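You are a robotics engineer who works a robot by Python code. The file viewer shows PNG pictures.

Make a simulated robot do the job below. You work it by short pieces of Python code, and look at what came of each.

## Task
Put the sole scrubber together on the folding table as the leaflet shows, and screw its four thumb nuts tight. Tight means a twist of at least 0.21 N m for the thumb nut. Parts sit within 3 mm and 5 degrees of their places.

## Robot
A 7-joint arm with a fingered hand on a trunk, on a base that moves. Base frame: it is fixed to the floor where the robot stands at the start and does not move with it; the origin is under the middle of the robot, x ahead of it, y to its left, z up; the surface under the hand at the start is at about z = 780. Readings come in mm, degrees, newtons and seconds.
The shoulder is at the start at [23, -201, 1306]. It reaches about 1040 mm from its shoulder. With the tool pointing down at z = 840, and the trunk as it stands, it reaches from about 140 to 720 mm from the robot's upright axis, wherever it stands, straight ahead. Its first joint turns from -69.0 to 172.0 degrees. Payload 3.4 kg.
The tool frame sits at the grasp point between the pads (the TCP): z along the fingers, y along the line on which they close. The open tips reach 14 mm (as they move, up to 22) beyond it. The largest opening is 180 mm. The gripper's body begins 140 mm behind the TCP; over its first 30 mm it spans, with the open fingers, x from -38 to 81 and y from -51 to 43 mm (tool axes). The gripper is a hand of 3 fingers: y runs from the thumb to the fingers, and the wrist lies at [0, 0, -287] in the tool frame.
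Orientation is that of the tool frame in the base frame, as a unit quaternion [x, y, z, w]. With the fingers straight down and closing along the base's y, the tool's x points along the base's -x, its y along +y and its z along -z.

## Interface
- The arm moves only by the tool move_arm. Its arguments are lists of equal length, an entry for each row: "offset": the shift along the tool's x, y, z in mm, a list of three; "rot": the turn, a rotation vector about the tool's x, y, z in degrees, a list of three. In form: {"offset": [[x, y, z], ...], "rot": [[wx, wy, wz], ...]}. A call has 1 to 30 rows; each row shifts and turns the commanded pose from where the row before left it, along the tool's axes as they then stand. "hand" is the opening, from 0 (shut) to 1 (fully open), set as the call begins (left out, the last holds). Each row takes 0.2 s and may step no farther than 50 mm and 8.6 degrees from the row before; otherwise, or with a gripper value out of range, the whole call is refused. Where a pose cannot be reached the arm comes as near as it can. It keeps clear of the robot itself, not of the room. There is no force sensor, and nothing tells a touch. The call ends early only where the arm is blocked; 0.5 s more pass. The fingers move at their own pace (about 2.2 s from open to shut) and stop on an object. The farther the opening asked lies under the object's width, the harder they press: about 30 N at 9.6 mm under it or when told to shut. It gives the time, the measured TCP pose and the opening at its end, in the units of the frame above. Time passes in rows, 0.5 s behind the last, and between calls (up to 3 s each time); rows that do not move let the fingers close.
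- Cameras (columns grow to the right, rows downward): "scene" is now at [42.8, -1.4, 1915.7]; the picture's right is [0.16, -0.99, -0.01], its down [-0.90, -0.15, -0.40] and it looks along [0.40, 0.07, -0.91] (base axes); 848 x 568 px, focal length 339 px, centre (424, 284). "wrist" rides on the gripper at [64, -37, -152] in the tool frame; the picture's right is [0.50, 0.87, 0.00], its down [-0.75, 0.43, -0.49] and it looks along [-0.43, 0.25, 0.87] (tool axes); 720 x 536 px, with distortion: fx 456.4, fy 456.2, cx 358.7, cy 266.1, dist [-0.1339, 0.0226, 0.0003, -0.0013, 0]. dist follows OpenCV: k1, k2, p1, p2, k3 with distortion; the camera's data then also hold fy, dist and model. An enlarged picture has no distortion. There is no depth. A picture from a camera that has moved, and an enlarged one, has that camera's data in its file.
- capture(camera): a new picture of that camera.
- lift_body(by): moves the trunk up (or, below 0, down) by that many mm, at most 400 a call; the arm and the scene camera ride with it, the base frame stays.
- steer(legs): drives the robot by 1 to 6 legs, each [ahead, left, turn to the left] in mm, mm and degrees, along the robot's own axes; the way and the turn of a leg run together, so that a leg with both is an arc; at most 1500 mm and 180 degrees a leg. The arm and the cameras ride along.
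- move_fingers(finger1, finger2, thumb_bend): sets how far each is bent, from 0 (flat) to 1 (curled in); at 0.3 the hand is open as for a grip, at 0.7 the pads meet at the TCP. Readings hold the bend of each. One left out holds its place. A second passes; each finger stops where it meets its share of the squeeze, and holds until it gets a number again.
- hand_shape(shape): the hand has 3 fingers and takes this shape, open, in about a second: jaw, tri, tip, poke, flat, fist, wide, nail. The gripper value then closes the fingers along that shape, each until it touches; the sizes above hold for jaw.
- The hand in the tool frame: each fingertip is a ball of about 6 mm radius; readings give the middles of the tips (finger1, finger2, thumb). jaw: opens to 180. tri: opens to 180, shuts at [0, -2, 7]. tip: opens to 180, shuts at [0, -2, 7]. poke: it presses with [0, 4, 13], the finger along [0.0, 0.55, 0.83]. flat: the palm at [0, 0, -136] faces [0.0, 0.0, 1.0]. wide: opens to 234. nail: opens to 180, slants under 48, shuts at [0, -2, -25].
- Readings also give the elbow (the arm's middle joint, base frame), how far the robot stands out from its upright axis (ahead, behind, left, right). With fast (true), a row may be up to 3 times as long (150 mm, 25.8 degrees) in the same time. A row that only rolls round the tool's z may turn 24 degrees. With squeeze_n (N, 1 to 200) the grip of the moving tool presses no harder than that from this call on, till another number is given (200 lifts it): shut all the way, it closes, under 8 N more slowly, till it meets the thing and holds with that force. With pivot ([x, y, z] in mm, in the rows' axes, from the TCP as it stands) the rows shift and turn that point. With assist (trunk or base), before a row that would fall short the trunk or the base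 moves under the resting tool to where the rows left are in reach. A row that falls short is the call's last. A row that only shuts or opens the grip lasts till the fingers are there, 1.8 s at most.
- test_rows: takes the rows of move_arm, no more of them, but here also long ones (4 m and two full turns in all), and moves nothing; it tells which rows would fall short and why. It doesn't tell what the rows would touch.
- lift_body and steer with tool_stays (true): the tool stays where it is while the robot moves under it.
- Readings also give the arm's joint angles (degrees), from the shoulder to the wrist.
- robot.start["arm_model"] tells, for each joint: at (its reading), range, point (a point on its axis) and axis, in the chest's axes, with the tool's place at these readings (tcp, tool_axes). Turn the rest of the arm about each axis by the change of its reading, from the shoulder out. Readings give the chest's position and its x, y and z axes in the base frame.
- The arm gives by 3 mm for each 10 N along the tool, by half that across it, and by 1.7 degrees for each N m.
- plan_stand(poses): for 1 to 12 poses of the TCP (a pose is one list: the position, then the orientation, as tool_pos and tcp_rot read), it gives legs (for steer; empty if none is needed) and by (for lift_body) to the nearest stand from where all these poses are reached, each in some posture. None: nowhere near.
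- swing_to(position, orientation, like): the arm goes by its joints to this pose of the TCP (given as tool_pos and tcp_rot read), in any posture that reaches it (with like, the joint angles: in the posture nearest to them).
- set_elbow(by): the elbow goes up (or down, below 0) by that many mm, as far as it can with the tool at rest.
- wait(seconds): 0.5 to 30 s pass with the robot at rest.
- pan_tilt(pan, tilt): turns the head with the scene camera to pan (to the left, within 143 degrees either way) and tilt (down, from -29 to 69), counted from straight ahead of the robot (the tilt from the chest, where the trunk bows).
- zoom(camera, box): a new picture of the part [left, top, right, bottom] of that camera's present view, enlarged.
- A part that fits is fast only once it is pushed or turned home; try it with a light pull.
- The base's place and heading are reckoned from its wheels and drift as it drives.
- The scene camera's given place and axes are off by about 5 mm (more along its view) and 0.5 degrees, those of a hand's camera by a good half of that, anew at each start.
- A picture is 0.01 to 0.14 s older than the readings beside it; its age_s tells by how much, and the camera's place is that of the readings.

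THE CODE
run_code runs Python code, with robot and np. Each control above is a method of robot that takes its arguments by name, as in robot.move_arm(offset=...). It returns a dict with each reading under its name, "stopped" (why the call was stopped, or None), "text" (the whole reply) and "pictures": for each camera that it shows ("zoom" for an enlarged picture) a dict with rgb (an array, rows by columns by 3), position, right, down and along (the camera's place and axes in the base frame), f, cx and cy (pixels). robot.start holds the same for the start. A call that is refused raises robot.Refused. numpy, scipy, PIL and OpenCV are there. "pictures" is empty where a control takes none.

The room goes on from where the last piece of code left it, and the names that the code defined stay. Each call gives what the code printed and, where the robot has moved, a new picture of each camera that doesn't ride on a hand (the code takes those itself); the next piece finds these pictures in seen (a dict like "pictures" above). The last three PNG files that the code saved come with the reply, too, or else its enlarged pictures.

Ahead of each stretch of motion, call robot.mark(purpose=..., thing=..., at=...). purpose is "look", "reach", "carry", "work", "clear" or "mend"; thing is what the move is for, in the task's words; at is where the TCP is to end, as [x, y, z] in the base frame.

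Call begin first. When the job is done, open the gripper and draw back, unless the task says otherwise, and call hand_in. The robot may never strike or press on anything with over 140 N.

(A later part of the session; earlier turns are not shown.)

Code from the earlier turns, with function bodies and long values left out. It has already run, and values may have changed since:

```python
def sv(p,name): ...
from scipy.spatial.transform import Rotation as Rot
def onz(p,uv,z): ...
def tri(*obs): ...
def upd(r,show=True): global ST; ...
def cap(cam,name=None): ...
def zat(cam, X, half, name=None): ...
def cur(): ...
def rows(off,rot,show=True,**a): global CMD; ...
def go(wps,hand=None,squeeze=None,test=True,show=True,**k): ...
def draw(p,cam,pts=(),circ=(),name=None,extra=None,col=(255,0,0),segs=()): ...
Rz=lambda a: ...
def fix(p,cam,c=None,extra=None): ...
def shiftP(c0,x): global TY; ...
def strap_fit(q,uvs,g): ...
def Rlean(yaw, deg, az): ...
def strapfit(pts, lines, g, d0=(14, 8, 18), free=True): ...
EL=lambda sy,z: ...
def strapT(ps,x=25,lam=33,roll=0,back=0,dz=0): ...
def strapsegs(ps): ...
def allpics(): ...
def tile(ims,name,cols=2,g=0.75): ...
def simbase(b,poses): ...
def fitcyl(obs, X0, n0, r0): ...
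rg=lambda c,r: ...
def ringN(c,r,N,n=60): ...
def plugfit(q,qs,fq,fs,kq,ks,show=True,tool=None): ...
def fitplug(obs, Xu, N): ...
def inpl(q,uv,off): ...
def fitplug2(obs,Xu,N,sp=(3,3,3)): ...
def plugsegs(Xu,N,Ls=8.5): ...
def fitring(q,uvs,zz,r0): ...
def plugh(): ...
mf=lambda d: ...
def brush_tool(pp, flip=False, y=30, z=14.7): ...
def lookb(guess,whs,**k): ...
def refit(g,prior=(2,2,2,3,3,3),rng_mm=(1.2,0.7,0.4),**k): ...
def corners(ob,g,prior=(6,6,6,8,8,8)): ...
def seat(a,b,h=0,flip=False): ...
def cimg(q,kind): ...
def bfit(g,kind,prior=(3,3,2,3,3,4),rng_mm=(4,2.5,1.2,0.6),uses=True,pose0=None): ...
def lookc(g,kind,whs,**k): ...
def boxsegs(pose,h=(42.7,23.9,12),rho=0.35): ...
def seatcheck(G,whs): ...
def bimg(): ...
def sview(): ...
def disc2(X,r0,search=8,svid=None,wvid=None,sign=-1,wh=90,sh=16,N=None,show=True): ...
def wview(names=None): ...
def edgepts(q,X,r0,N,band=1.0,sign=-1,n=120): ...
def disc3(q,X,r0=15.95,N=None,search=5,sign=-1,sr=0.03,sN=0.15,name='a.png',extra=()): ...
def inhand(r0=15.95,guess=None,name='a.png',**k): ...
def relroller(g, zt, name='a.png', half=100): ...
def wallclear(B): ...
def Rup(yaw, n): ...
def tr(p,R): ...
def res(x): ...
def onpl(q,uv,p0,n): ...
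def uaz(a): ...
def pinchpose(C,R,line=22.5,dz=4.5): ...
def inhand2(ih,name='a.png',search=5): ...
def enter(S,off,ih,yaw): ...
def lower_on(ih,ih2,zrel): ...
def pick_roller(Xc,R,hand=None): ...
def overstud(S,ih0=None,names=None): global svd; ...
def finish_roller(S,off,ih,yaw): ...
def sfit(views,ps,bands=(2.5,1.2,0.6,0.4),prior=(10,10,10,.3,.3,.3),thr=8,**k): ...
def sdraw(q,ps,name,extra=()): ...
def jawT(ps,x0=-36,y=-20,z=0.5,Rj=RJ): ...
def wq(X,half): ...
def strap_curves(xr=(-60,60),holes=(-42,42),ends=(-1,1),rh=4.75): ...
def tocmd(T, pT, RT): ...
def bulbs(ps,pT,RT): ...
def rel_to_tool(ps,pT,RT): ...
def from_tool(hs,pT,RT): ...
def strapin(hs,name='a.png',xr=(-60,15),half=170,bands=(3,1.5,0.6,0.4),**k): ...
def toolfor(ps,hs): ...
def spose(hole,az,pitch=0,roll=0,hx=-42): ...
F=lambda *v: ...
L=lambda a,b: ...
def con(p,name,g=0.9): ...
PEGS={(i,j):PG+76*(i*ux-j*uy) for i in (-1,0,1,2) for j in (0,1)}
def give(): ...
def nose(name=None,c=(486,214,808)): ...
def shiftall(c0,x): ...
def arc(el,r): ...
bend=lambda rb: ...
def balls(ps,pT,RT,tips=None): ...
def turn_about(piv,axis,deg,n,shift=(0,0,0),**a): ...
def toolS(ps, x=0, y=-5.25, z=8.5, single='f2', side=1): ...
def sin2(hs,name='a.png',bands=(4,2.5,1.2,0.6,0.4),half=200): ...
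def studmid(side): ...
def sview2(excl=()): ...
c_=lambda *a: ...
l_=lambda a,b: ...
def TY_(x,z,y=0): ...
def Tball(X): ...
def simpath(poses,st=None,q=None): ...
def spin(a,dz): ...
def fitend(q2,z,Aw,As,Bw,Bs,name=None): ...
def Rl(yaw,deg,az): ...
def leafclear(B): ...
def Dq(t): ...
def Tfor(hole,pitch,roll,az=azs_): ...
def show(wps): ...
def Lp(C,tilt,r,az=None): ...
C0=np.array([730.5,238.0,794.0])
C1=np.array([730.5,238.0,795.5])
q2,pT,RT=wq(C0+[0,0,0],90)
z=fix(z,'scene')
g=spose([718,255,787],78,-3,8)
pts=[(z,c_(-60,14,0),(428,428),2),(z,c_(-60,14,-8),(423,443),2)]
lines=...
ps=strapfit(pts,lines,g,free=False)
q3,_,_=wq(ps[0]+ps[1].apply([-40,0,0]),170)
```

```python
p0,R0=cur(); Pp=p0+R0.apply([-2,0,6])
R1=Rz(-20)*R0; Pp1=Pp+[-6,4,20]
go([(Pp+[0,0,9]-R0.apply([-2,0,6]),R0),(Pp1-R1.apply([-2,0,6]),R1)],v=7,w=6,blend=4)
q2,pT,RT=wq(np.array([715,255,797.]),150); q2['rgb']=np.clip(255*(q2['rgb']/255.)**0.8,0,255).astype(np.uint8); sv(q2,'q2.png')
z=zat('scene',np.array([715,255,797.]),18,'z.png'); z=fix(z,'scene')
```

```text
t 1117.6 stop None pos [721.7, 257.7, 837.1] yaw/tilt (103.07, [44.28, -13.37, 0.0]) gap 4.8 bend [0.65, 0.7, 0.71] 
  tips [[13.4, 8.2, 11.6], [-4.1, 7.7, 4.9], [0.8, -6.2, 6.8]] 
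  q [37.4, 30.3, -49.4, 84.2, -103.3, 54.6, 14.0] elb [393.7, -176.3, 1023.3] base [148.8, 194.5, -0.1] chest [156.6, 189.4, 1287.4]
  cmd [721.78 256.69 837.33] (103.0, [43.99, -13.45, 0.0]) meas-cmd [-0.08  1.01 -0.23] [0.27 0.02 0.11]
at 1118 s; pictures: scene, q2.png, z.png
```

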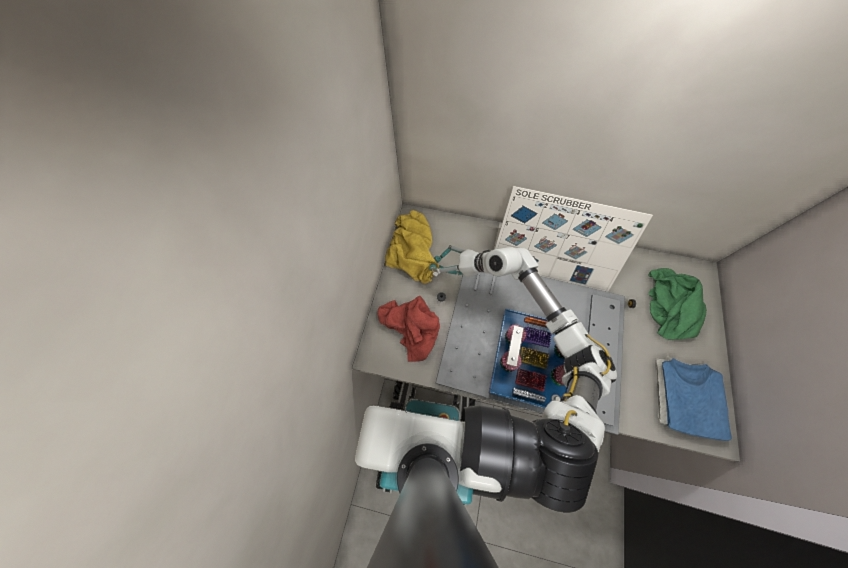

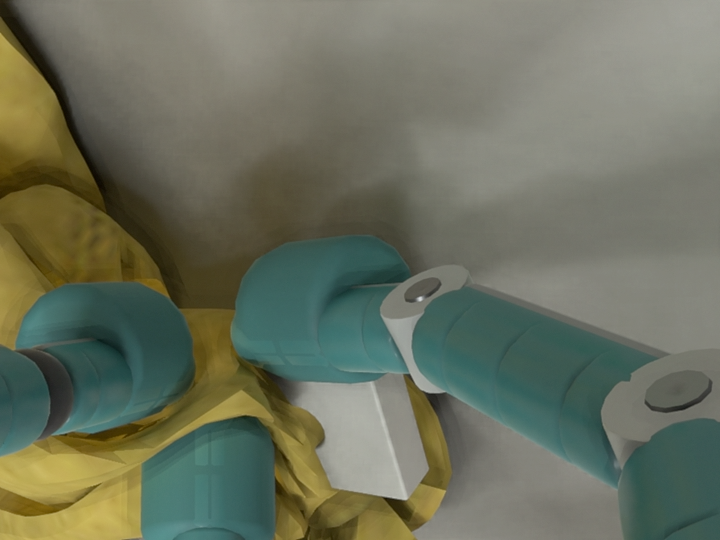

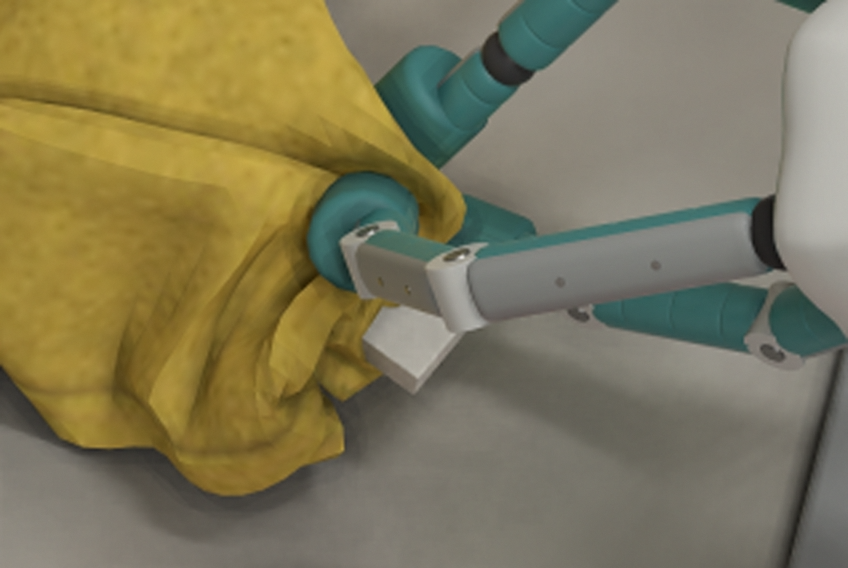

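```python
print(np.round(np.array(PEGS) if not isinstance(PEGS,dict) else list(PEGS.values()),1))
g=spose([712,262,812],52,5,8)
pts=[(q2,c_(-60,14,0),(406,499),1),(q2,c_(-60,14,-8),(428,468),1),(q2,c_(-46.75,0,0),(324,437),4),(z,c_(-60,14,0),(417,377),2),(z,c_(-60,14,-8),(413,393),2)]
lines=[(q2,l_((-60,-14,0),(-60,14,0)),(370,383),1),(q2,l_((-60,-14,-8),(-60,14,-8)),(404,375),2),(q2,l_((-60,14,0),(-30,14,0)),(333,490),1),
       (z,l_((-60,14,0),(-30,14,0)),(362,339),2),(z,l_((-60,14,0),(-60,-14,0)),(448,331),2),(z,l_((-60,14,-8),(-60,-14,-8)),(462,335),3)]
ps=strapfit(pts,lines,g,free=False)
print(ps[0],ps[1].as_euler('ZYX',degrees=True))
for c in [(-60,-14,-8),(-60,14,-8),(-42,0,0),(60,0,-4)]: print(c,(ps[0]+ps[1].apply(c)).round(1))
balls(ps,pT,RT); sdraw(q2,ps,'a.png'); sdraw(z,ps,'b.png')
zp=zat('scene',np.array([598,133,795.]),14,'c.png')
```

```text
[[371.3 155.2 802. ]
 [364.   79.6 802. ]
 [446.9 148.  802. ]
 [439.7  72.3 802. ]
 [522.6 140.7 802. ]
 [515.3  65.1 802. ]
 [598.2 133.5 802. ]
 [591.   57.8 802. ]]
res [ 0.9 -0.3 -0.8  2.5 -0.8 -2.   0.5  0.5 -0.   0.1  0.  -2.6 -1.   0.3 -2.6  1.   0.   0.   0. ] d [14.  8. 18.]
[719.78 299.6  824.48] [64.4  -5.54  4.3 ]
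(-60, -14, -8) [706.4 240.8 809.7]
(-60, 14, -8) [681.1 252.6 811.8]
(-42, 0, 0) [701.7 261.9 820.4]
(60, 0, -4) [745.5 353.9 826.3]
f1 strap frame [-41.  -18.1  -1.7] z 817.4
f2 strap frame [-35.   -7.9  12.8] z 833.2
th strap frame [-29.5 -21.7  13.9] z 833.8
at 1118 s; pictures: a.png, b.png, c.png
```

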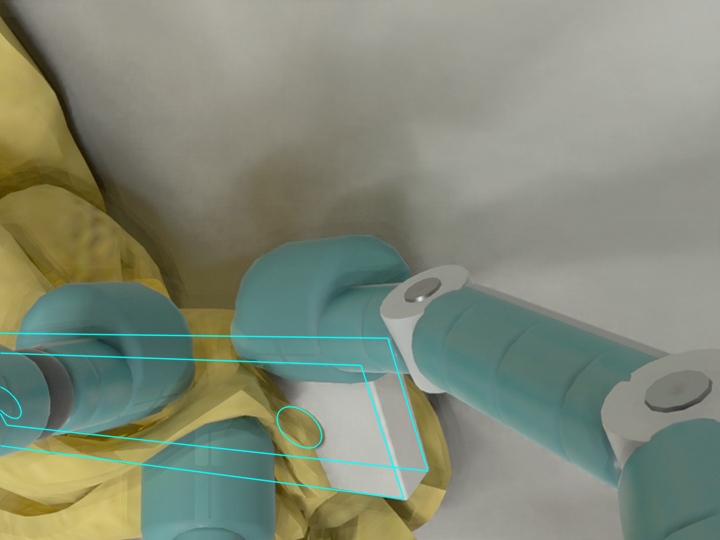

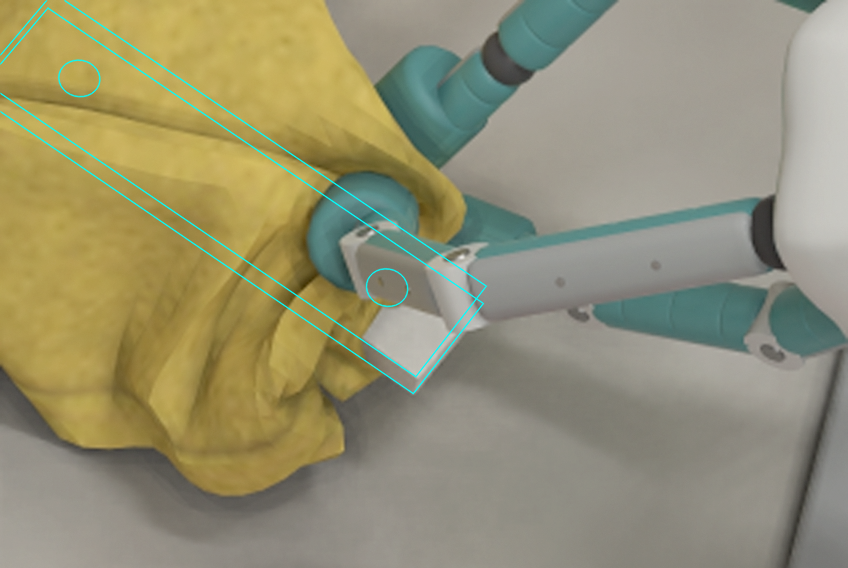

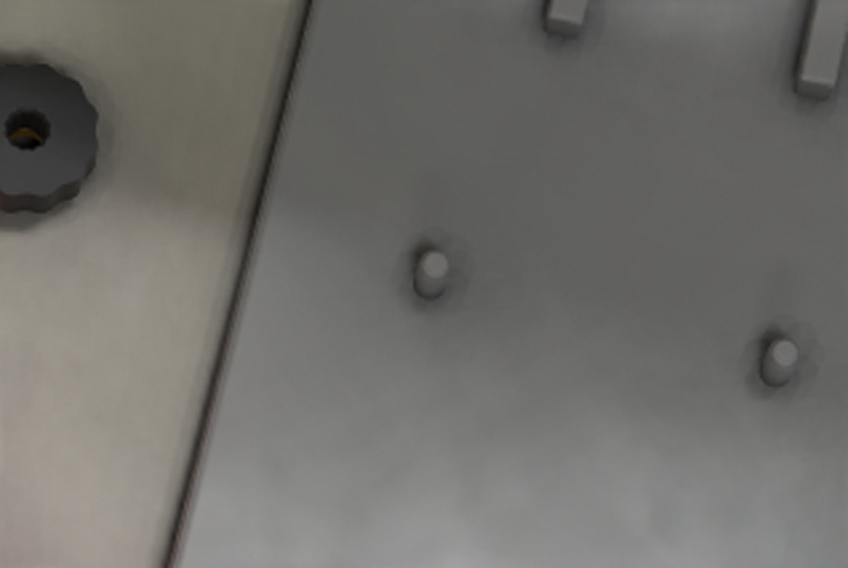

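```python
PG=np.array([598.2,133.5,803.])
Rp=Rl(79,27,229)
wps=[((700,215,885),Rl(95,40,245)),((640,140,880),Rl(83,30,233)),((613,120,848),Rp)]
simpath(wps)
robot.mark(purpose='carry',thing='white strap to a peg of the mat',at=[613,120,848])
go(wps,v=18,w=6,blend=25)
q2,pT,RT=wq(PG+[0,0,15],130); q2['rgb']=np.clip(255*(q2['rgb']/255.)**0.8,0,255).astype(np.uint8); sv(q2,'q2.png')
z=zat('scene',PG+[0,0,15],16,'z.png'); z=fix(z,'scene')
```

```text
[700 215 885] (95.0, [36.25, -16.9, 0.0]) [  40.   38.  -49.   99. -111.   61.   36.] 0.0 {'right': (427, 'elbow'), 'left': (289, 'hand'), 'far': (235, 'cam'), 'table': (175, 'cam')}
[640 140 880] (83.0, [23.96, -18.05, 0.0]) [  38.   48.  -48.  114. -120.   70.   57.] 0.0 {'right': (374, 'elbow'), 'left': (338, 'hand'), 'far': (307, 'wrist'), 'table': (192, 'cam')}
[613 120 848] (79.0, [20.38, -17.71, 0.0]) [  34.   50.  -49.  117. -124.   70.   63.] 0.1 {'right': (362, 'elbow'), 'left': (350, 'hand'), 'far': (333, 'wrist'), 'table': (166, 'cam')}
t 1121.6 stop None pos [613.9, 120.9, 846.2] yaw/tilt (78.9, [20.4, -17.51, 0.0]) gap 4.7 bend [0.65, 0.7, 0.71] 
  tips [[13.4, 8.2, 11.6], [-4.1, 7.7, 4.9], [0.8, -6.2, 6.8]] 
  q [34.3, 48.6, -49.1, 116.8, -125.3, 71.7, 63.9] elb [342.2, -278.9, 1070.9] base [148.8, 194.5, -0.1] chest [155.0, 189.0, 1288.7]
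  cmd [613. 120. 848.] (79.0, [20.38, -17.71, 0.0]) meas-cmd [ 0.9  0.9 -1.8] [ 0.05  0.23 -0.05]
at 1123 s; pictures: scene, q2.png, z.png
```

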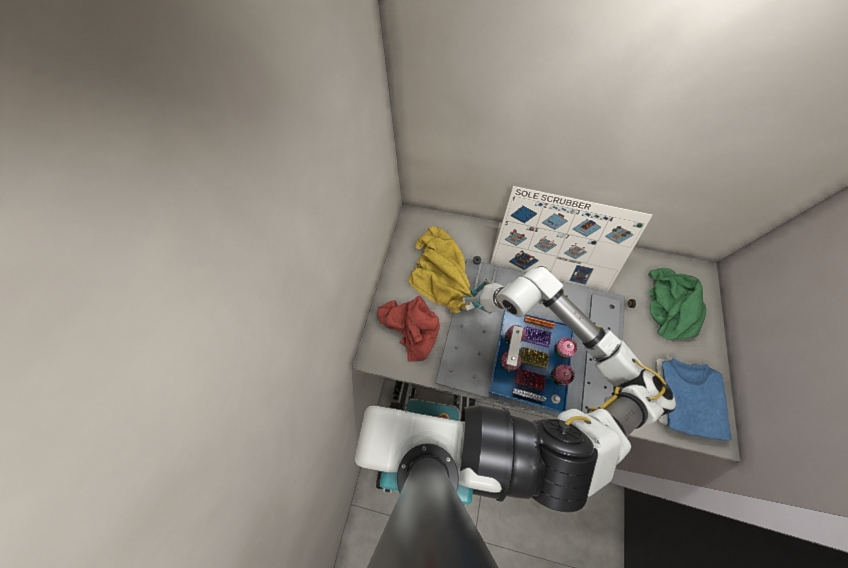

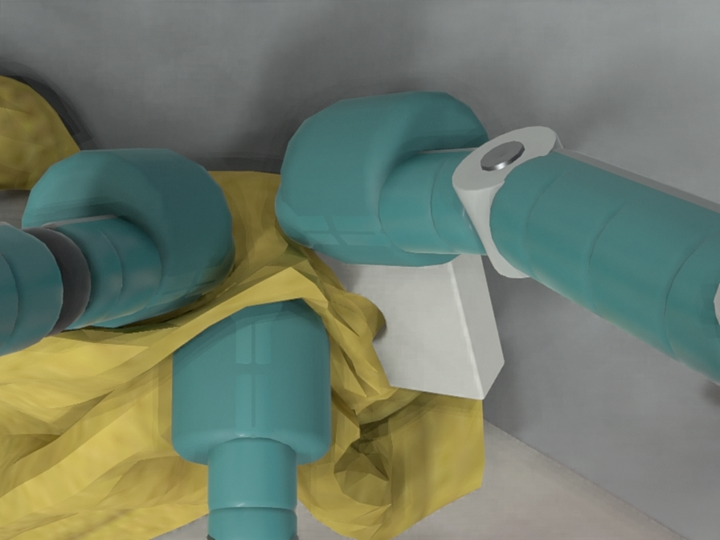

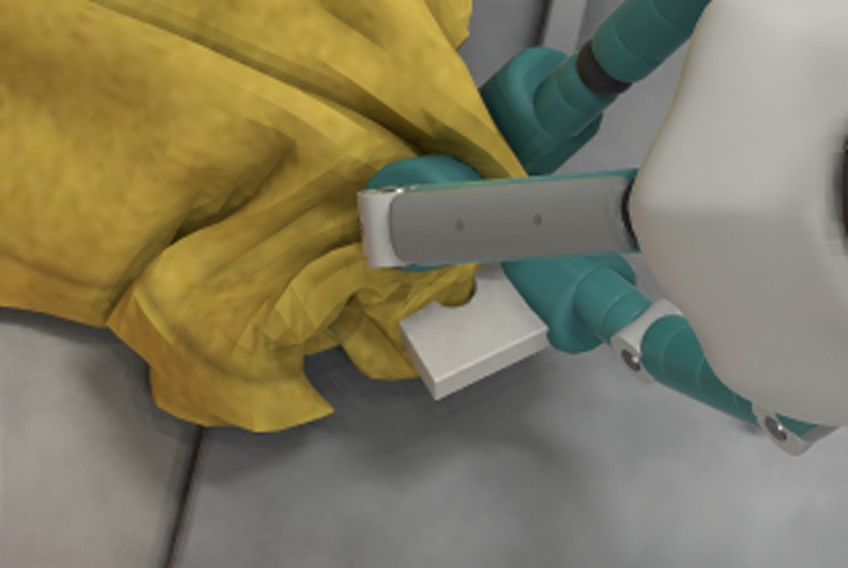

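```python
g=spose([598,133,828],40,12,5)
pts=[(q2,c_(-60,14,0),(484,399),1),(q2,c_(-60,14,-8),(505,363),1),(q2,c_(-46.75,0,0),(386,325),4),
     (z,c_(-60,14,0),(435,378),1.5),(z,c_(-60,14,-8),(437,400),1.5),(z,c_(-60,-14,0),(546,326),1.5),(z,c_(-60,-14,-8),(549,345),2),(z,c_(-42,0,0),(453,289),3)]
lines=[(q2,l_((-60,-14,0),(-60,14,0)),(451,264),1),(q2,l_((-60,-14,-8),(-60,14,-8)),(481,255),2),(q2,l_((-60,14,0),(-30,14,0)),(393,387),1),
       (z,l_((-60,14,0),(-30,14,0)),(399,323),1.5),(z,l_((-60,-14,0),(-30,-14,0)),(503,265),1.5)]
ps=strapfit(pts,lines,g,free=False)
print(ps[0],ps[1].as_euler('ZYX',degrees=True))
for c in [(-60,-14,-8),(-60,14,-8),(-42,0,0),(-42,0,-8),(60,0,-4)]: print(c,(ps[0]+ps[1].apply(c)).round(1))
balls(ps,pT,RT); print(pT)
hs3=rel_to_tool(ps,pT,RT)
zz=fix(zat('scene',np.array([560,100,800.]),24),'scene'); draw(zz,None,pts=[np.r_[p[:2],803.] for p in PEGS],name='b.png')
w=fix(cap('wrist'),'wrist'); draw(w,None,pts=[np.r_[p[:2],803.] for p in PEGS],name='a.png');
```

```text
res [ 1.1 -0.5  1.1  2.7 -0.2 -2.3 -1.2 -0.8 -3.4 -3.3  2.4 -4.3 -0.6 -3.4 -1.9 -2.3  0.7 -0.2 -0.4  0.9 -5.1  0.   0.   0. ] d [14.  8. 18.]
[627.78 154.11 822.7 ] [36.79 10.26  1.22]
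(-60, -14, -8) [587.6 106.8 825.2]
(-60, 14, -8) [570.9 129.3 825.8]
(-42, 0, 0) [594.7 129.4 830.2]
(-42, 0, -8) [593.4 128.6 822.3]
(60, 0, -4) [674.4 189.1 808.1]
f1 strap frame [-40.4 -17.7  -0.5] z 829.0
f2 strap frame [-34.1  -7.   13.6] z 842.0
th strap frame [-27.9 -20.5  14.5] z 841.5
[612.51 122.38 846.48]
at 1124 s; pictures: b.png, a.png
```

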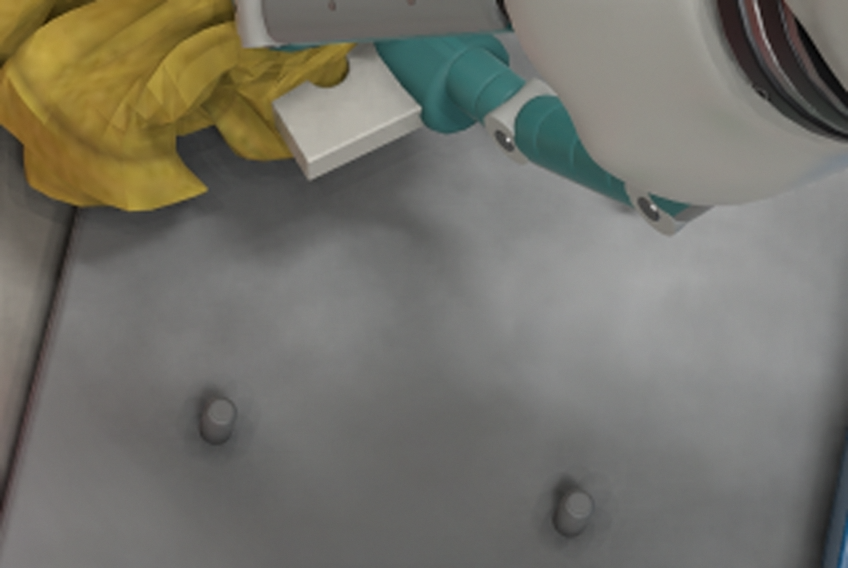

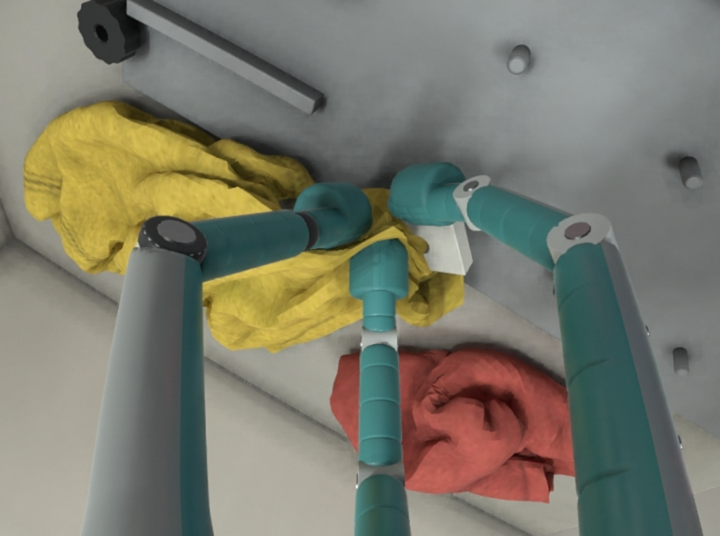

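```python
zpf=fix(zp,'scene')
A=tri((zz,(576,504)),(w,(693,178))); B=tri((zpf,(784,353)),(w,(517,64))); print(A,B)
print(A[0]+[82.9,68.4,0],B[0]+[7.2,75.7,0])
for h in (803,805): print(h,onz(zz,(219,412),h)+[75.6,-7.2,0],onz(zpf,(433,265),h),onz(zz,(576,504),h)+[82.9,68.4,0],onz(w,(517,64),h)+[7.2,75.7,0],onz(w,(693,178),h)+[82.9,68.4,0])
print(onz(z,(453,289),830.2))
```

```text
(array([516.87,  64.19, 802.66]), [0.35, 0.35]) (array([592.16,  56.66, 804.55]), [0.74, 0.74])
[599.77 132.59 802.66] [599.36 132.36 804.55]
803 [599.66 132.35 803.  ] [599.69 132.08 803.  ] [599.48 132.34 803.  ] [599.86 133.4  803.  ] [600.12 132.77 803.  ]
805 [599.05 132.45 805.  ] [598.94 132.19 805.  ] [598.88 132.58 805.  ] [599.92 132.74 805.  ] [601.09 132.02 805.  ]
[593.38 127.98 830.2 ]
at 1124 s; pictures: none, as the robot has not moved
```

```python
PG=np.array([599.6,132.4,803.5])
def Tpeg(dz,dxy=(0,0),pitch=5,roll=-5,az=37):
    R_=Rot.from_euler('ZYX',[az,pitch,roll],degrees=True); p_=PG+[dxy[0],dxy[1],dz]-R_.apply([-42,0,-8]); return toolfor((p_,R_),hs3)
offc=CMD[0]-pT+[0.6,0.6,0]; print(offc)
T=Tpeg(3); go([(T[0]+offc,T[1])],v=8)
q2,pT,RT=wq(PG+[0,0,8],130); q2['rgb']=np.clip(255*(q2['rgb']/255.)**0.8,0,255).astype(np.uint8); sv(q2,'q2.png')
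z=zat('scene',PG+[0,0,8],12,'z.png'); z=fix(z,'scene')
g=from_tool(hs3,pT,RT); sdraw(q2,g,'a.png'); 
R_=g[1]; gi=(PG+[0,0,3]-R_.apply([-42,0,-8]),R_); sdraw(z,gi,'b.png'); print(g[0]+g[1].apply([-42,0,-8]))
```

```text
[ 1.09 -1.78  1.52]
t 1125.6 stop None pos [616.9, 125.9, 834.1] yaw/tilt (81.74, [19.71, -24.38, 0.0]) gap 4.7 bend [0.65, 0.7, 0.71] 
  tips [[13.4, 8.2, 11.6], [-4.0, 5.8, 4.2], [0.8, -6.2, 6.8]] 
  q [31.4, 48.9, -50.4, 120.2, -135.4, 67.8, 65.2] elb [330.8, -279.1, 1064.8] base [148.8, 194.5, -0.1] chest [154.7, 188.9, 1288.7]
  cmd [616.35 125.46 834.77] (81.77, [19.48, -24.72, 0.0]) meas-cmd [ 0.55  0.44 -0.67] [0.23 0.34 0.09]
[598.57 132.24 807.24]
at 1126 s; pictures: scene, z.png, a.png, b.png
```

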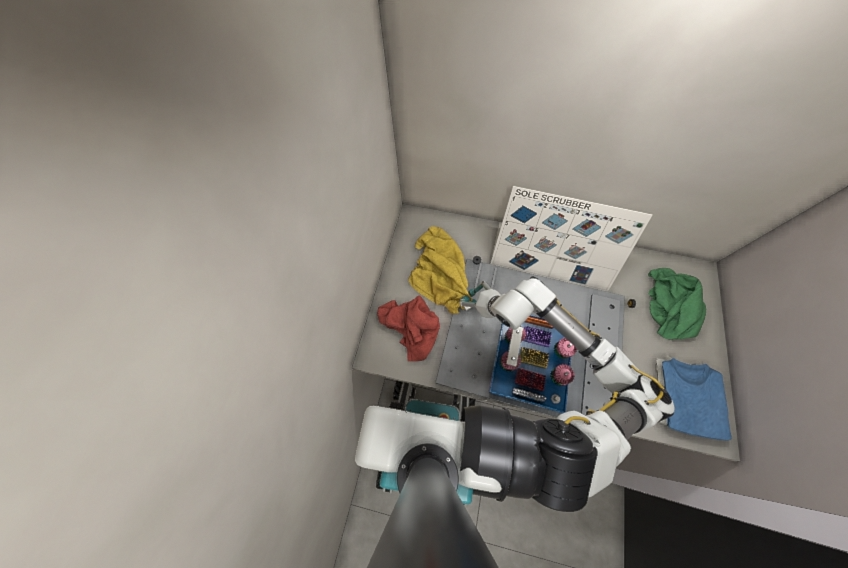

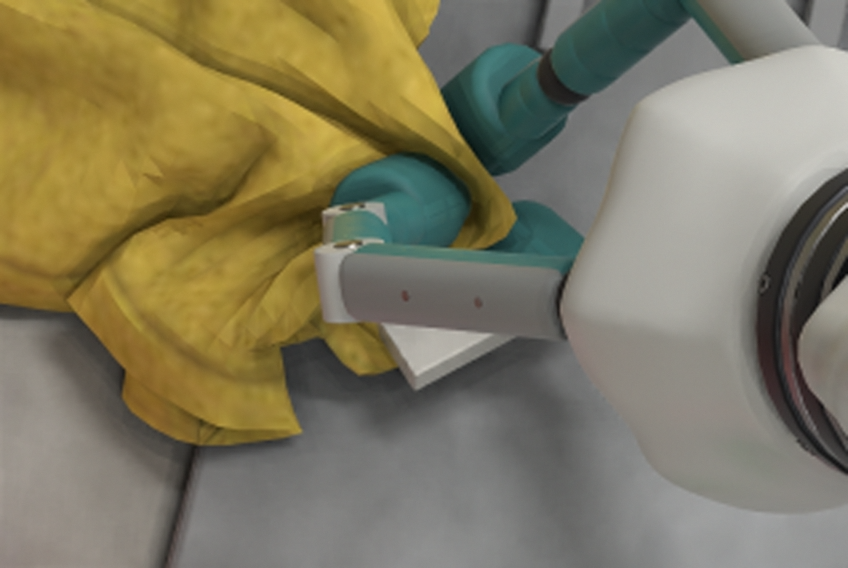

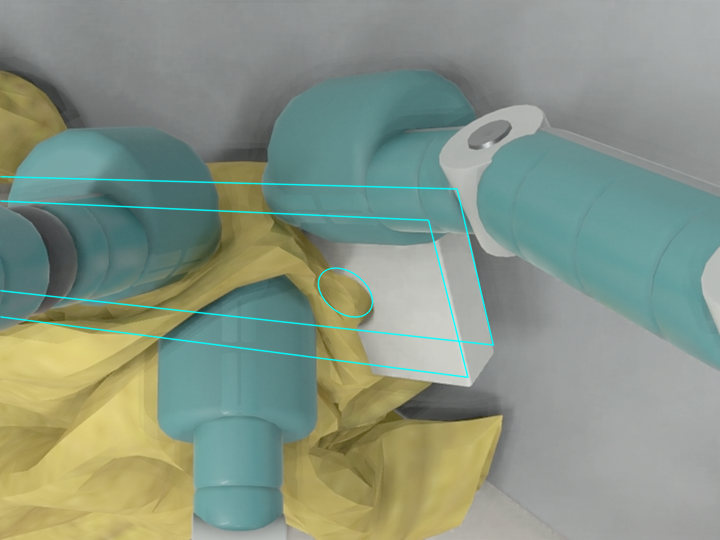

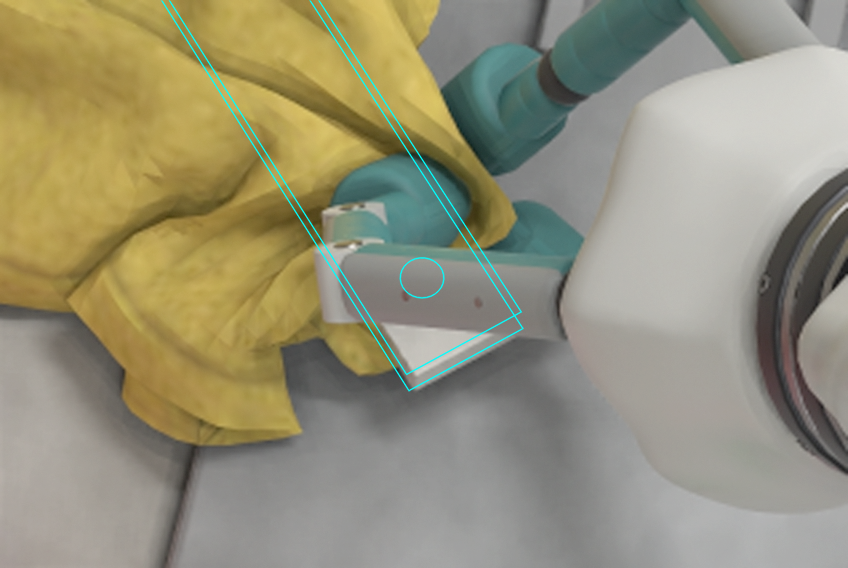

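```python
robot.mark(purpose='work',thing='peg through the hole of the white strap',at=(CMD[0]+[0,0.6,-11]).round().tolist())
p0,R0=cur(); go([(p0+[0,0.6,-2],R0),(p0+[0,0.6,-11],R0)],v=3,blend=1)
print(give())
q2,pT,RT=wq(PG+[0,0,4],110); q2['rgb']=np.clip(255*(q2['rgb']/255.)**0.8,0,255).astype(np.uint8); sv(q2,'q2.png')
z=zat('scene',PG+[0,0,4],12,'z.png'); z=fix(z,'scene')
g=from_tool(hs3,pT,RT); sdraw(q2,g,'a.png'); sdraw(z,g,'b.png'); print(g[0]+g[1].apply([-42,0,-8]))
```

```text
t 1127.6 stop None pos [617.0, 125.4, 825.1] yaw/tilt (81.74, [19.59, -24.77, 0.0]) gap 4.8 bend [0.66, 0.71, 0.69] 
  tips [[13.8, 7.0, 9.5], [-3.6, 3.9, 3.9], [-0.2, -7.3, 6.6]] 
  q [30.6, 48.6, -50.7, 119.4, -136.3, 66.6, 64.9] elb [326.8, -278.4, 1059.6] base [148.8, 194.5, -0.1] chest [154.7, 188.0, 1288.4]
  cmd [616.35 126.06 823.77] (81.77, [19.48, -24.72, 0.0]) meas-cmd [ 0.65 -0.66  1.33] [ 0.12 -0.04 -0.  ]
[ 0.65 -0.66  1.33]
[601.43 131.52 798.35]
at 1129 s; pictures: scene, z.png, a.png, b.png
```

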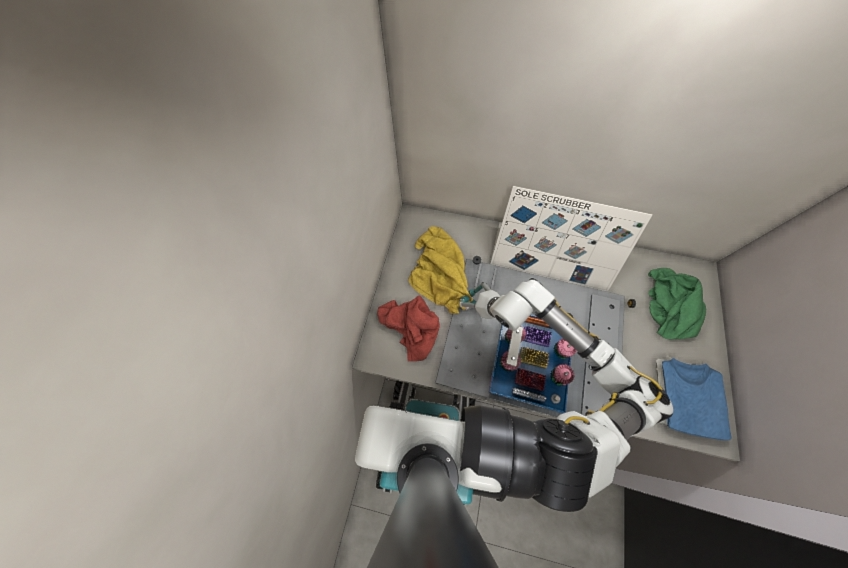

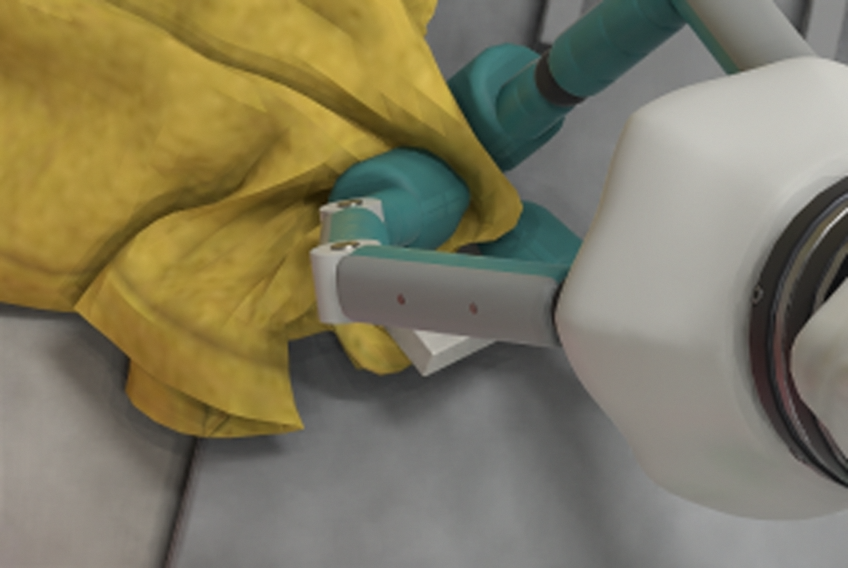

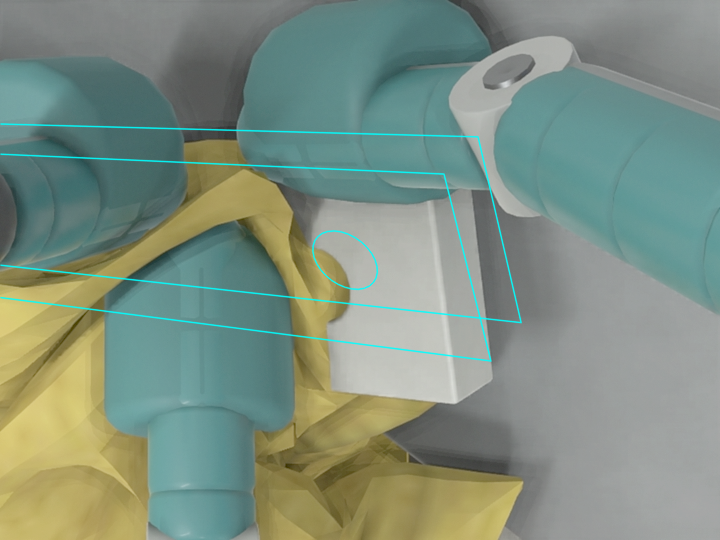

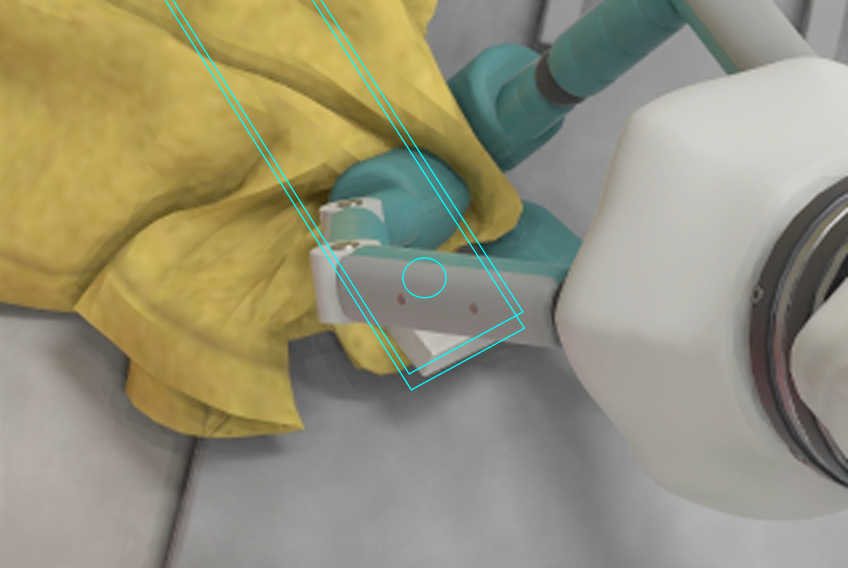

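```python
pts=[(q2,c_(-60,14,0),(456,404),1),(q2,c_(-60,14,-8),(493,379),1),(q2,c_(-46.75,0,0),(349,290),4),
     (z,c_(-60,14,0),(432,352),2),(z,c_(-60,14,-8),(424,377),2)]
lines=[(q2,l_((-60,-14,0),(-60,14,0)),(428,202),1),(q2,l_((-60,-14,-8),(-60,14,-8)),(471,192),1.5),(q2,l_((-60,14,0),(-30,14,0)),(331,390),1),
       (z,l_((-60,14,0),(-30,14,0)),(413,331),2),(z,l_((-60,14,-8),(-30,14,-8)),(385,326),2),(z,l_((-60,-14,0),(-60,14,0)),(463,338),2),(z,l_((-60,-14,-8),(-60,14,-8)),(495,342),2)]
ps=strapfit(pts,lines,g,free=False)
print(ps[0],ps[1].as_euler('ZYX',degrees=True))
for c in [(-60,-14,-8),(-60,14,-8),(-42,0,0),(-42,0,-8),(60,0,-4)]: print(c,(ps[0]+ps[1].apply(c)).round(1))
balls(ps,pT,RT); print(pT,'peg in strap frame',ps[1].inv().apply(PG-ps[0]))
a=np.linspace(0,6.3,30); ring=PG+np.c_[2.6*np.cos(a),2.6*np.sin(a),0*a]
sdraw(q2,ps,'a.png',extra=[ring]); sdraw(z,ps,'b.png',extra=[ring])
```

```text
res [ 1.2 -0.   0.5  1.4  0.1 -0.9 -0.3 -0.6 -0.2 -2.3  0.3 -2.  -0.7 -0.8 -0.1 -1.4 -2.7  0.   0.   0. ] d [14.  8. 18.]
[632.33 159.96 806.98] [43.14  9.29 14.57]
(-60, -14, -8) [595.7 109.8 805.5]
(-60, 14, -8) [578.  130.4 812.5]
(-42, 0, 0) [602.1 131.6 813.8]
(-42, 0, -8) [599.8 132.2 806.1]
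(60, 0, -4) [674.4 200.7 793.5]
f1 strap frame [-41.9 -18.5   0. ] z 809.2
f2 strap frame [-33.7  -6.4  11.4] z 821.7
th strap frame [-28.8 -16.6  15.3] z 822.2
[617.09 126.26 825.08] peg in strap frame [-41.6   -0.4  -10.57]
Traceback (most recent call last):
  File "code543", line 10, in <module>
    sdraw(q2,ps,'a.png',extra=[ring]); sdraw(z,ps,'b.png',extra=[ring])
    ~~~~~^^^^^^^^^^^^^^^^^^^^^^^^^^^^
  File "code346", line 30, in sdraw
    draw(q,None,segs=strapsegs(ps)+[np.array([c(-HL,HW,-TH),c(HL,HW,-TH),c(HL,-HW,-TH),c(-HL,-HW,-TH),c(-HL,HW,-TH)])]+list(extra),name=name,col=(0,255,255))
                     ~~~~~~~~~^^^^
  File "code163", line 5, in strapsegs
    c=lambda x,y,z:ps[0]+ps[1].apply([x,y,z]); return [np.array([c(-59.3,14,0),c(59.3,14,0),c(59.3,-14,0),c(-59.3,-14,0),c(-59.3,14,0)]),ring(ps,[42,0,0],4.6),ring(ps,[-42,0,0],4.6)]
                                                                                                                                         ~~~~^^^^^^^^^^^^^^^^^
TypeError: 'numpy.ndarray' object is not callable
at 1129 s; pictures: none, as the robot has not moved
```

```python
def ring(ps,c,r):
    a=np.linspace(0,6.283,32); return ps[0]+ps[1].apply(np.array(c,float)+np.c_[r*np.cos(a),r*np.sin(a),0*a])
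pring=ring((PG,Rot.identity()),[0,0,0],2.6)
hs3=rel_to_tool(ps,pT,RT)
p0,R0=cur(); D=Rot.from_rotvec(np.radians(-5)*uaz(43+90))*Rot.from_rotvec(np.radians(-4)*uaz(43)); piv=PG+[0,0,3]
go([(piv+D.apply(p0-piv)+[0,0,-5],D*R0)],v=2.5,w=2.5)
print(give())
q2,pT,RT=wq(PG+[0,0,4],110); q2['rgb']=np.clip(255*(q2['rgb']/255.)**0.8,0,255).astype(np.uint8); sv(q2,'q2.png')
z=zat('scene',PG+[0,0,4],12,'z.png'); z=fix(z,'scene')
g=from_tool(hs3,pT,RT); sdraw(q2,g,'a.png',extra=[pring]); sdraw(z,g,'b.png',extra=[pring]); print(g[0]+g[1].apply([-42,0,-8]))
```

```text
t 1133.8 stop None pos [615.3, 125.1, 822.8] yaw/tilt (82.55, [20.46, -31.09, 0.0]) gap 5.0 bend [0.66, 0.71, 0.69] 
  tips [[12.9, 6.4, 8.8], [-4.7, 3.0, 4.3], [0.3, -7.3, 6.5]] 
  q [26.4, 50.2, -50.5, 123.0, -145.3, 61.8, 67.8] elb [305.8, -288.0, 1055.2] base [148.8, 194.5, -0.1] chest [154.6, 187.9, 1288.4]
  cmd [614.31 125.86 820.47] (82.61, [20.21, -30.93, 0.0]) meas-cmd [ 0.99 -0.76  2.33] [ 0.28 -0.15 -0.01]
[ 0.99 -0.76  2.33]
[599.2  132.39 800.93]
at 1135 s; pictures: scene, z.png, a.png, b.png
```

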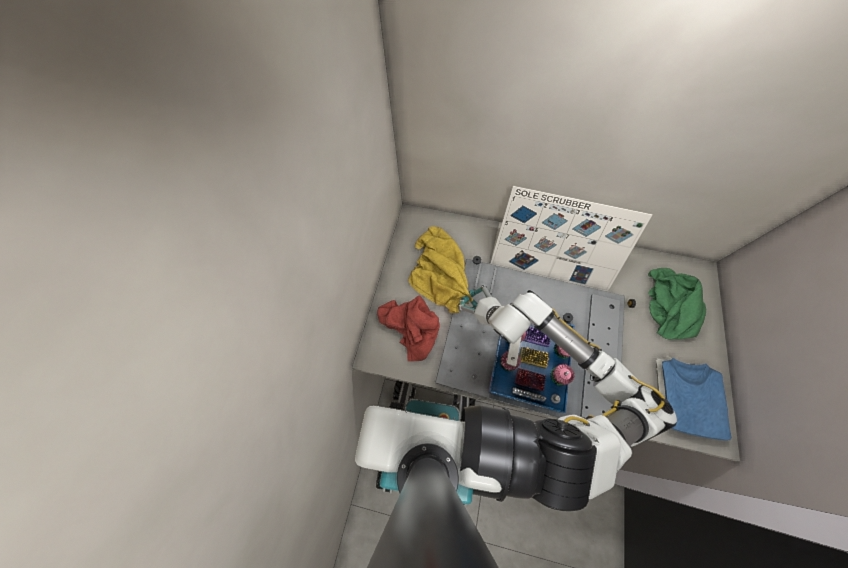

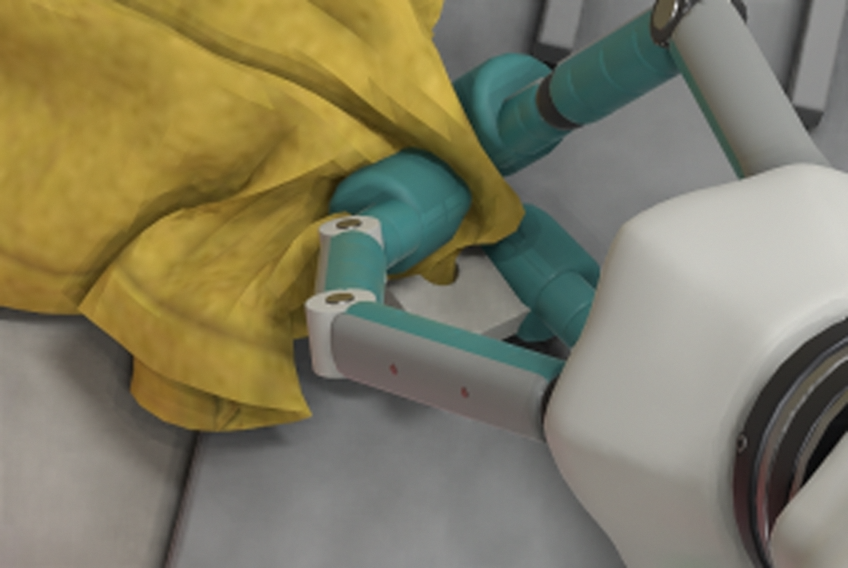

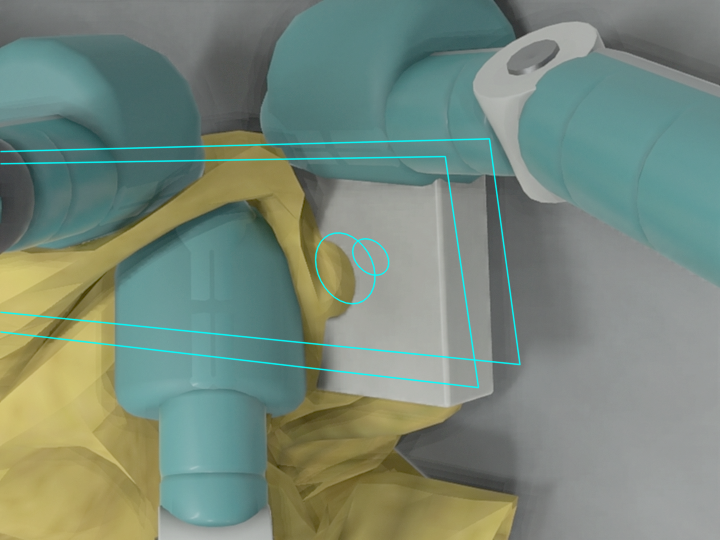

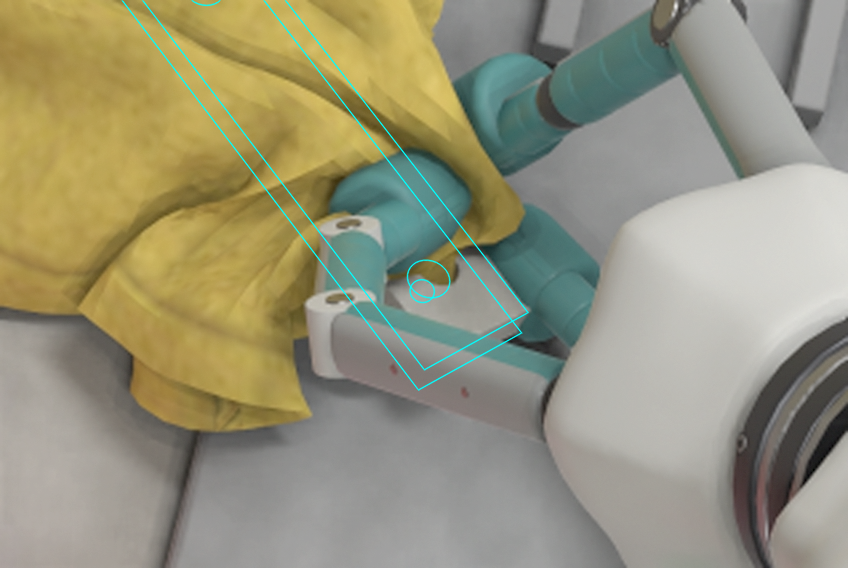

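```python
pts=[(q2,c_(-60,14,0),(448,407),1),(q2,c_(-60,14,-8),(493,393),1),(q2,c_(-46.75,0,0),(354,282),4),
     (z,c_(-60,-14,0),(530,310),2),(z,c_(-42,0,0),(438,264),3)]
lines=[(q2,l_((-60,-14,0),(-60,14,0)),(437,184),1),(q2,l_((-60,-14,-8),(-60,14,-8)),(485,176),1.5),(q2,l_((-60,14,0),(-30,14,0)),(318,391),1),
       (z,l_((-60,-14,0),(-30,-14,0)),(484,252),2),(z,l_((-60,-14,0),(-60,14,0)),(478,334),2),(z,l_((-60,-14,-8),(-60,14,-8)),(500,340),3)]
ps=strapfit(pts,lines,g,free=False)
print(ps[0],ps[1].as_euler('ZYX',degrees=True))
for c in [(-60,-14,-8),(-60,14,-8),(-42,0,0),(-42,0,-8),(0,-14,-8),(60,0,-4)]: print(c,(ps[0]+ps[1].apply(c)).round(1))
balls(ps,pT,RT); print(pT,'peg in strap frame',ps[1].inv().apply(PG-ps[0]))
q4,_,_=wq(ps[0]+ps[1].apply([-42,0,0]),36); q4['rgb']=np.clip(255*(q4['rgb']/255.)**0.7,0,255).astype(np.uint8); sv(q4,'a.png')
z4=fix(zat('scene',ps[0]+ps[1].apply([-42,0,0]),7),'scene'); sdraw(z4,ps,'b.png',extra=[pring])
```

```text
res [ 0.8 -0.3 -0.7  1.3  0.3 -0.3  1.4 -0.9 -1.9  2.2  0.2 -2.1 -0.5  0.4  0.6  0.2  0.   0.   0. ] d [14.  8. 18.]
[630.45 160.74 807.48] [45.02  7.21 21.49]
(-60, -14, -8) [594.4 110.4 802.5]
(-60, 14, -8) [576.9 129.7 812.7]
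(-42, 0, 0) [601.  131.3 812.8]
(-42, 0, -8) [598.3 132.7 805.4]
(0, -14, -8) [636.5 152.5 795. ]
(60, 0, -4) [671.2 203.6 796.3]
f1 strap frame [-41.8 -18.4   0.6] z 806.6
f2 strap frame [-32.9  -5.    9.7] z 818.7
th strap frame [-30.3 -15.1  15.1] z 819.7
[614.19 126.1  821.67] peg in strap frame [-41.02  -1.71  -9.21]
at 1135 s; pictures: a.png, b.png
```

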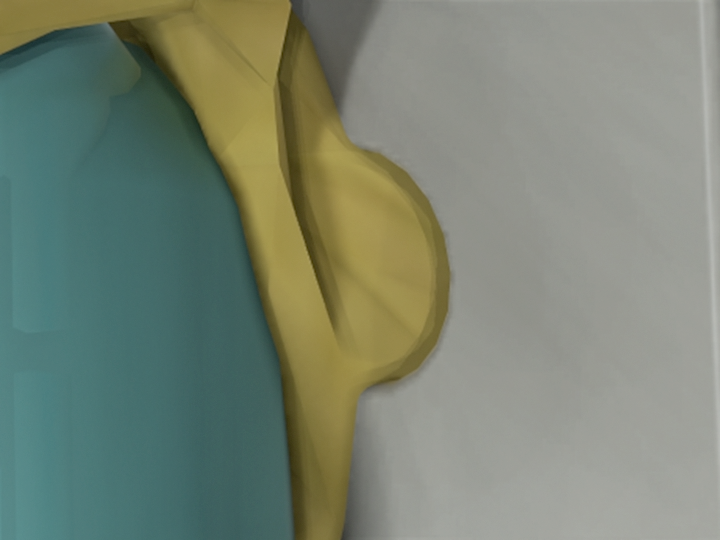

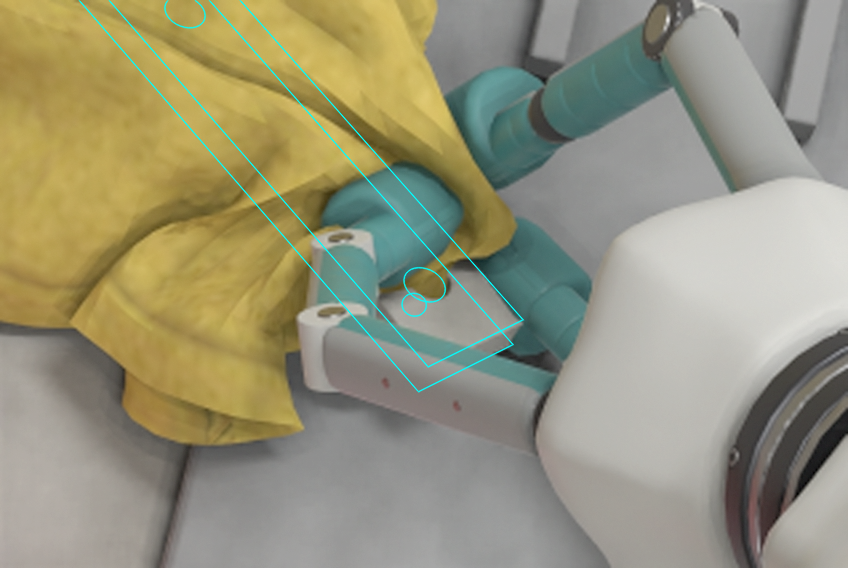

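```python
hs3=rel_to_tool(ps,pT,RT)
p0,R0=cur(); sh=3.0*uaz(-45)+0.8*uaz(45)
go([(p0+sh,R0),(p0+sh+[0,0,-3],R0)],v=1.5,blend=0)
print(give())
q2,pT,RT=wq(PG+[0,0,4],110); q2['rgb']=np.clip(255*(q2['rgb']/255.)**0.8,0,255).astype(np.uint8); sv(q2,'q2.png')
z=zat('scene',PG+[0,0,4],12,'z.png'); z=fix(z,'scene')
sdraw(q2,ps,'a.png',extra=[pring]); sdraw(z,ps,'b.png',extra=[pring])
```

```text
t 1136.4 stop None pos [617.0, 124.0, 819.1] yaw/tilt (82.55, [20.54, -31.17, 0.0]) gap 5.2 bend [0.66, 0.71, 0.69] 
  tips [[12.9, 6.4, 8.8], [-5.0, 2.8, 3.7], [0.3, -7.3, 6.5]] 
  q [26.3, 50.3, -50.5, 122.6, -145.1, 61.2, 67.5] elb [306.4, -286.6, 1059.3] base [148.8, 194.5, -0.1] chest [154.4, 188.0, 1288.4]
  cmd [616.99 124.3  817.47] (82.61, [20.21, -30.93, 0.0]) meas-cmd [ 0.01 -0.3   1.63] [ 0.35 -0.23 -0.  ]
[ 0.01 -0.3   1.63]
at 1136 s; pictures: scene, z.png, a.png, b.png
```

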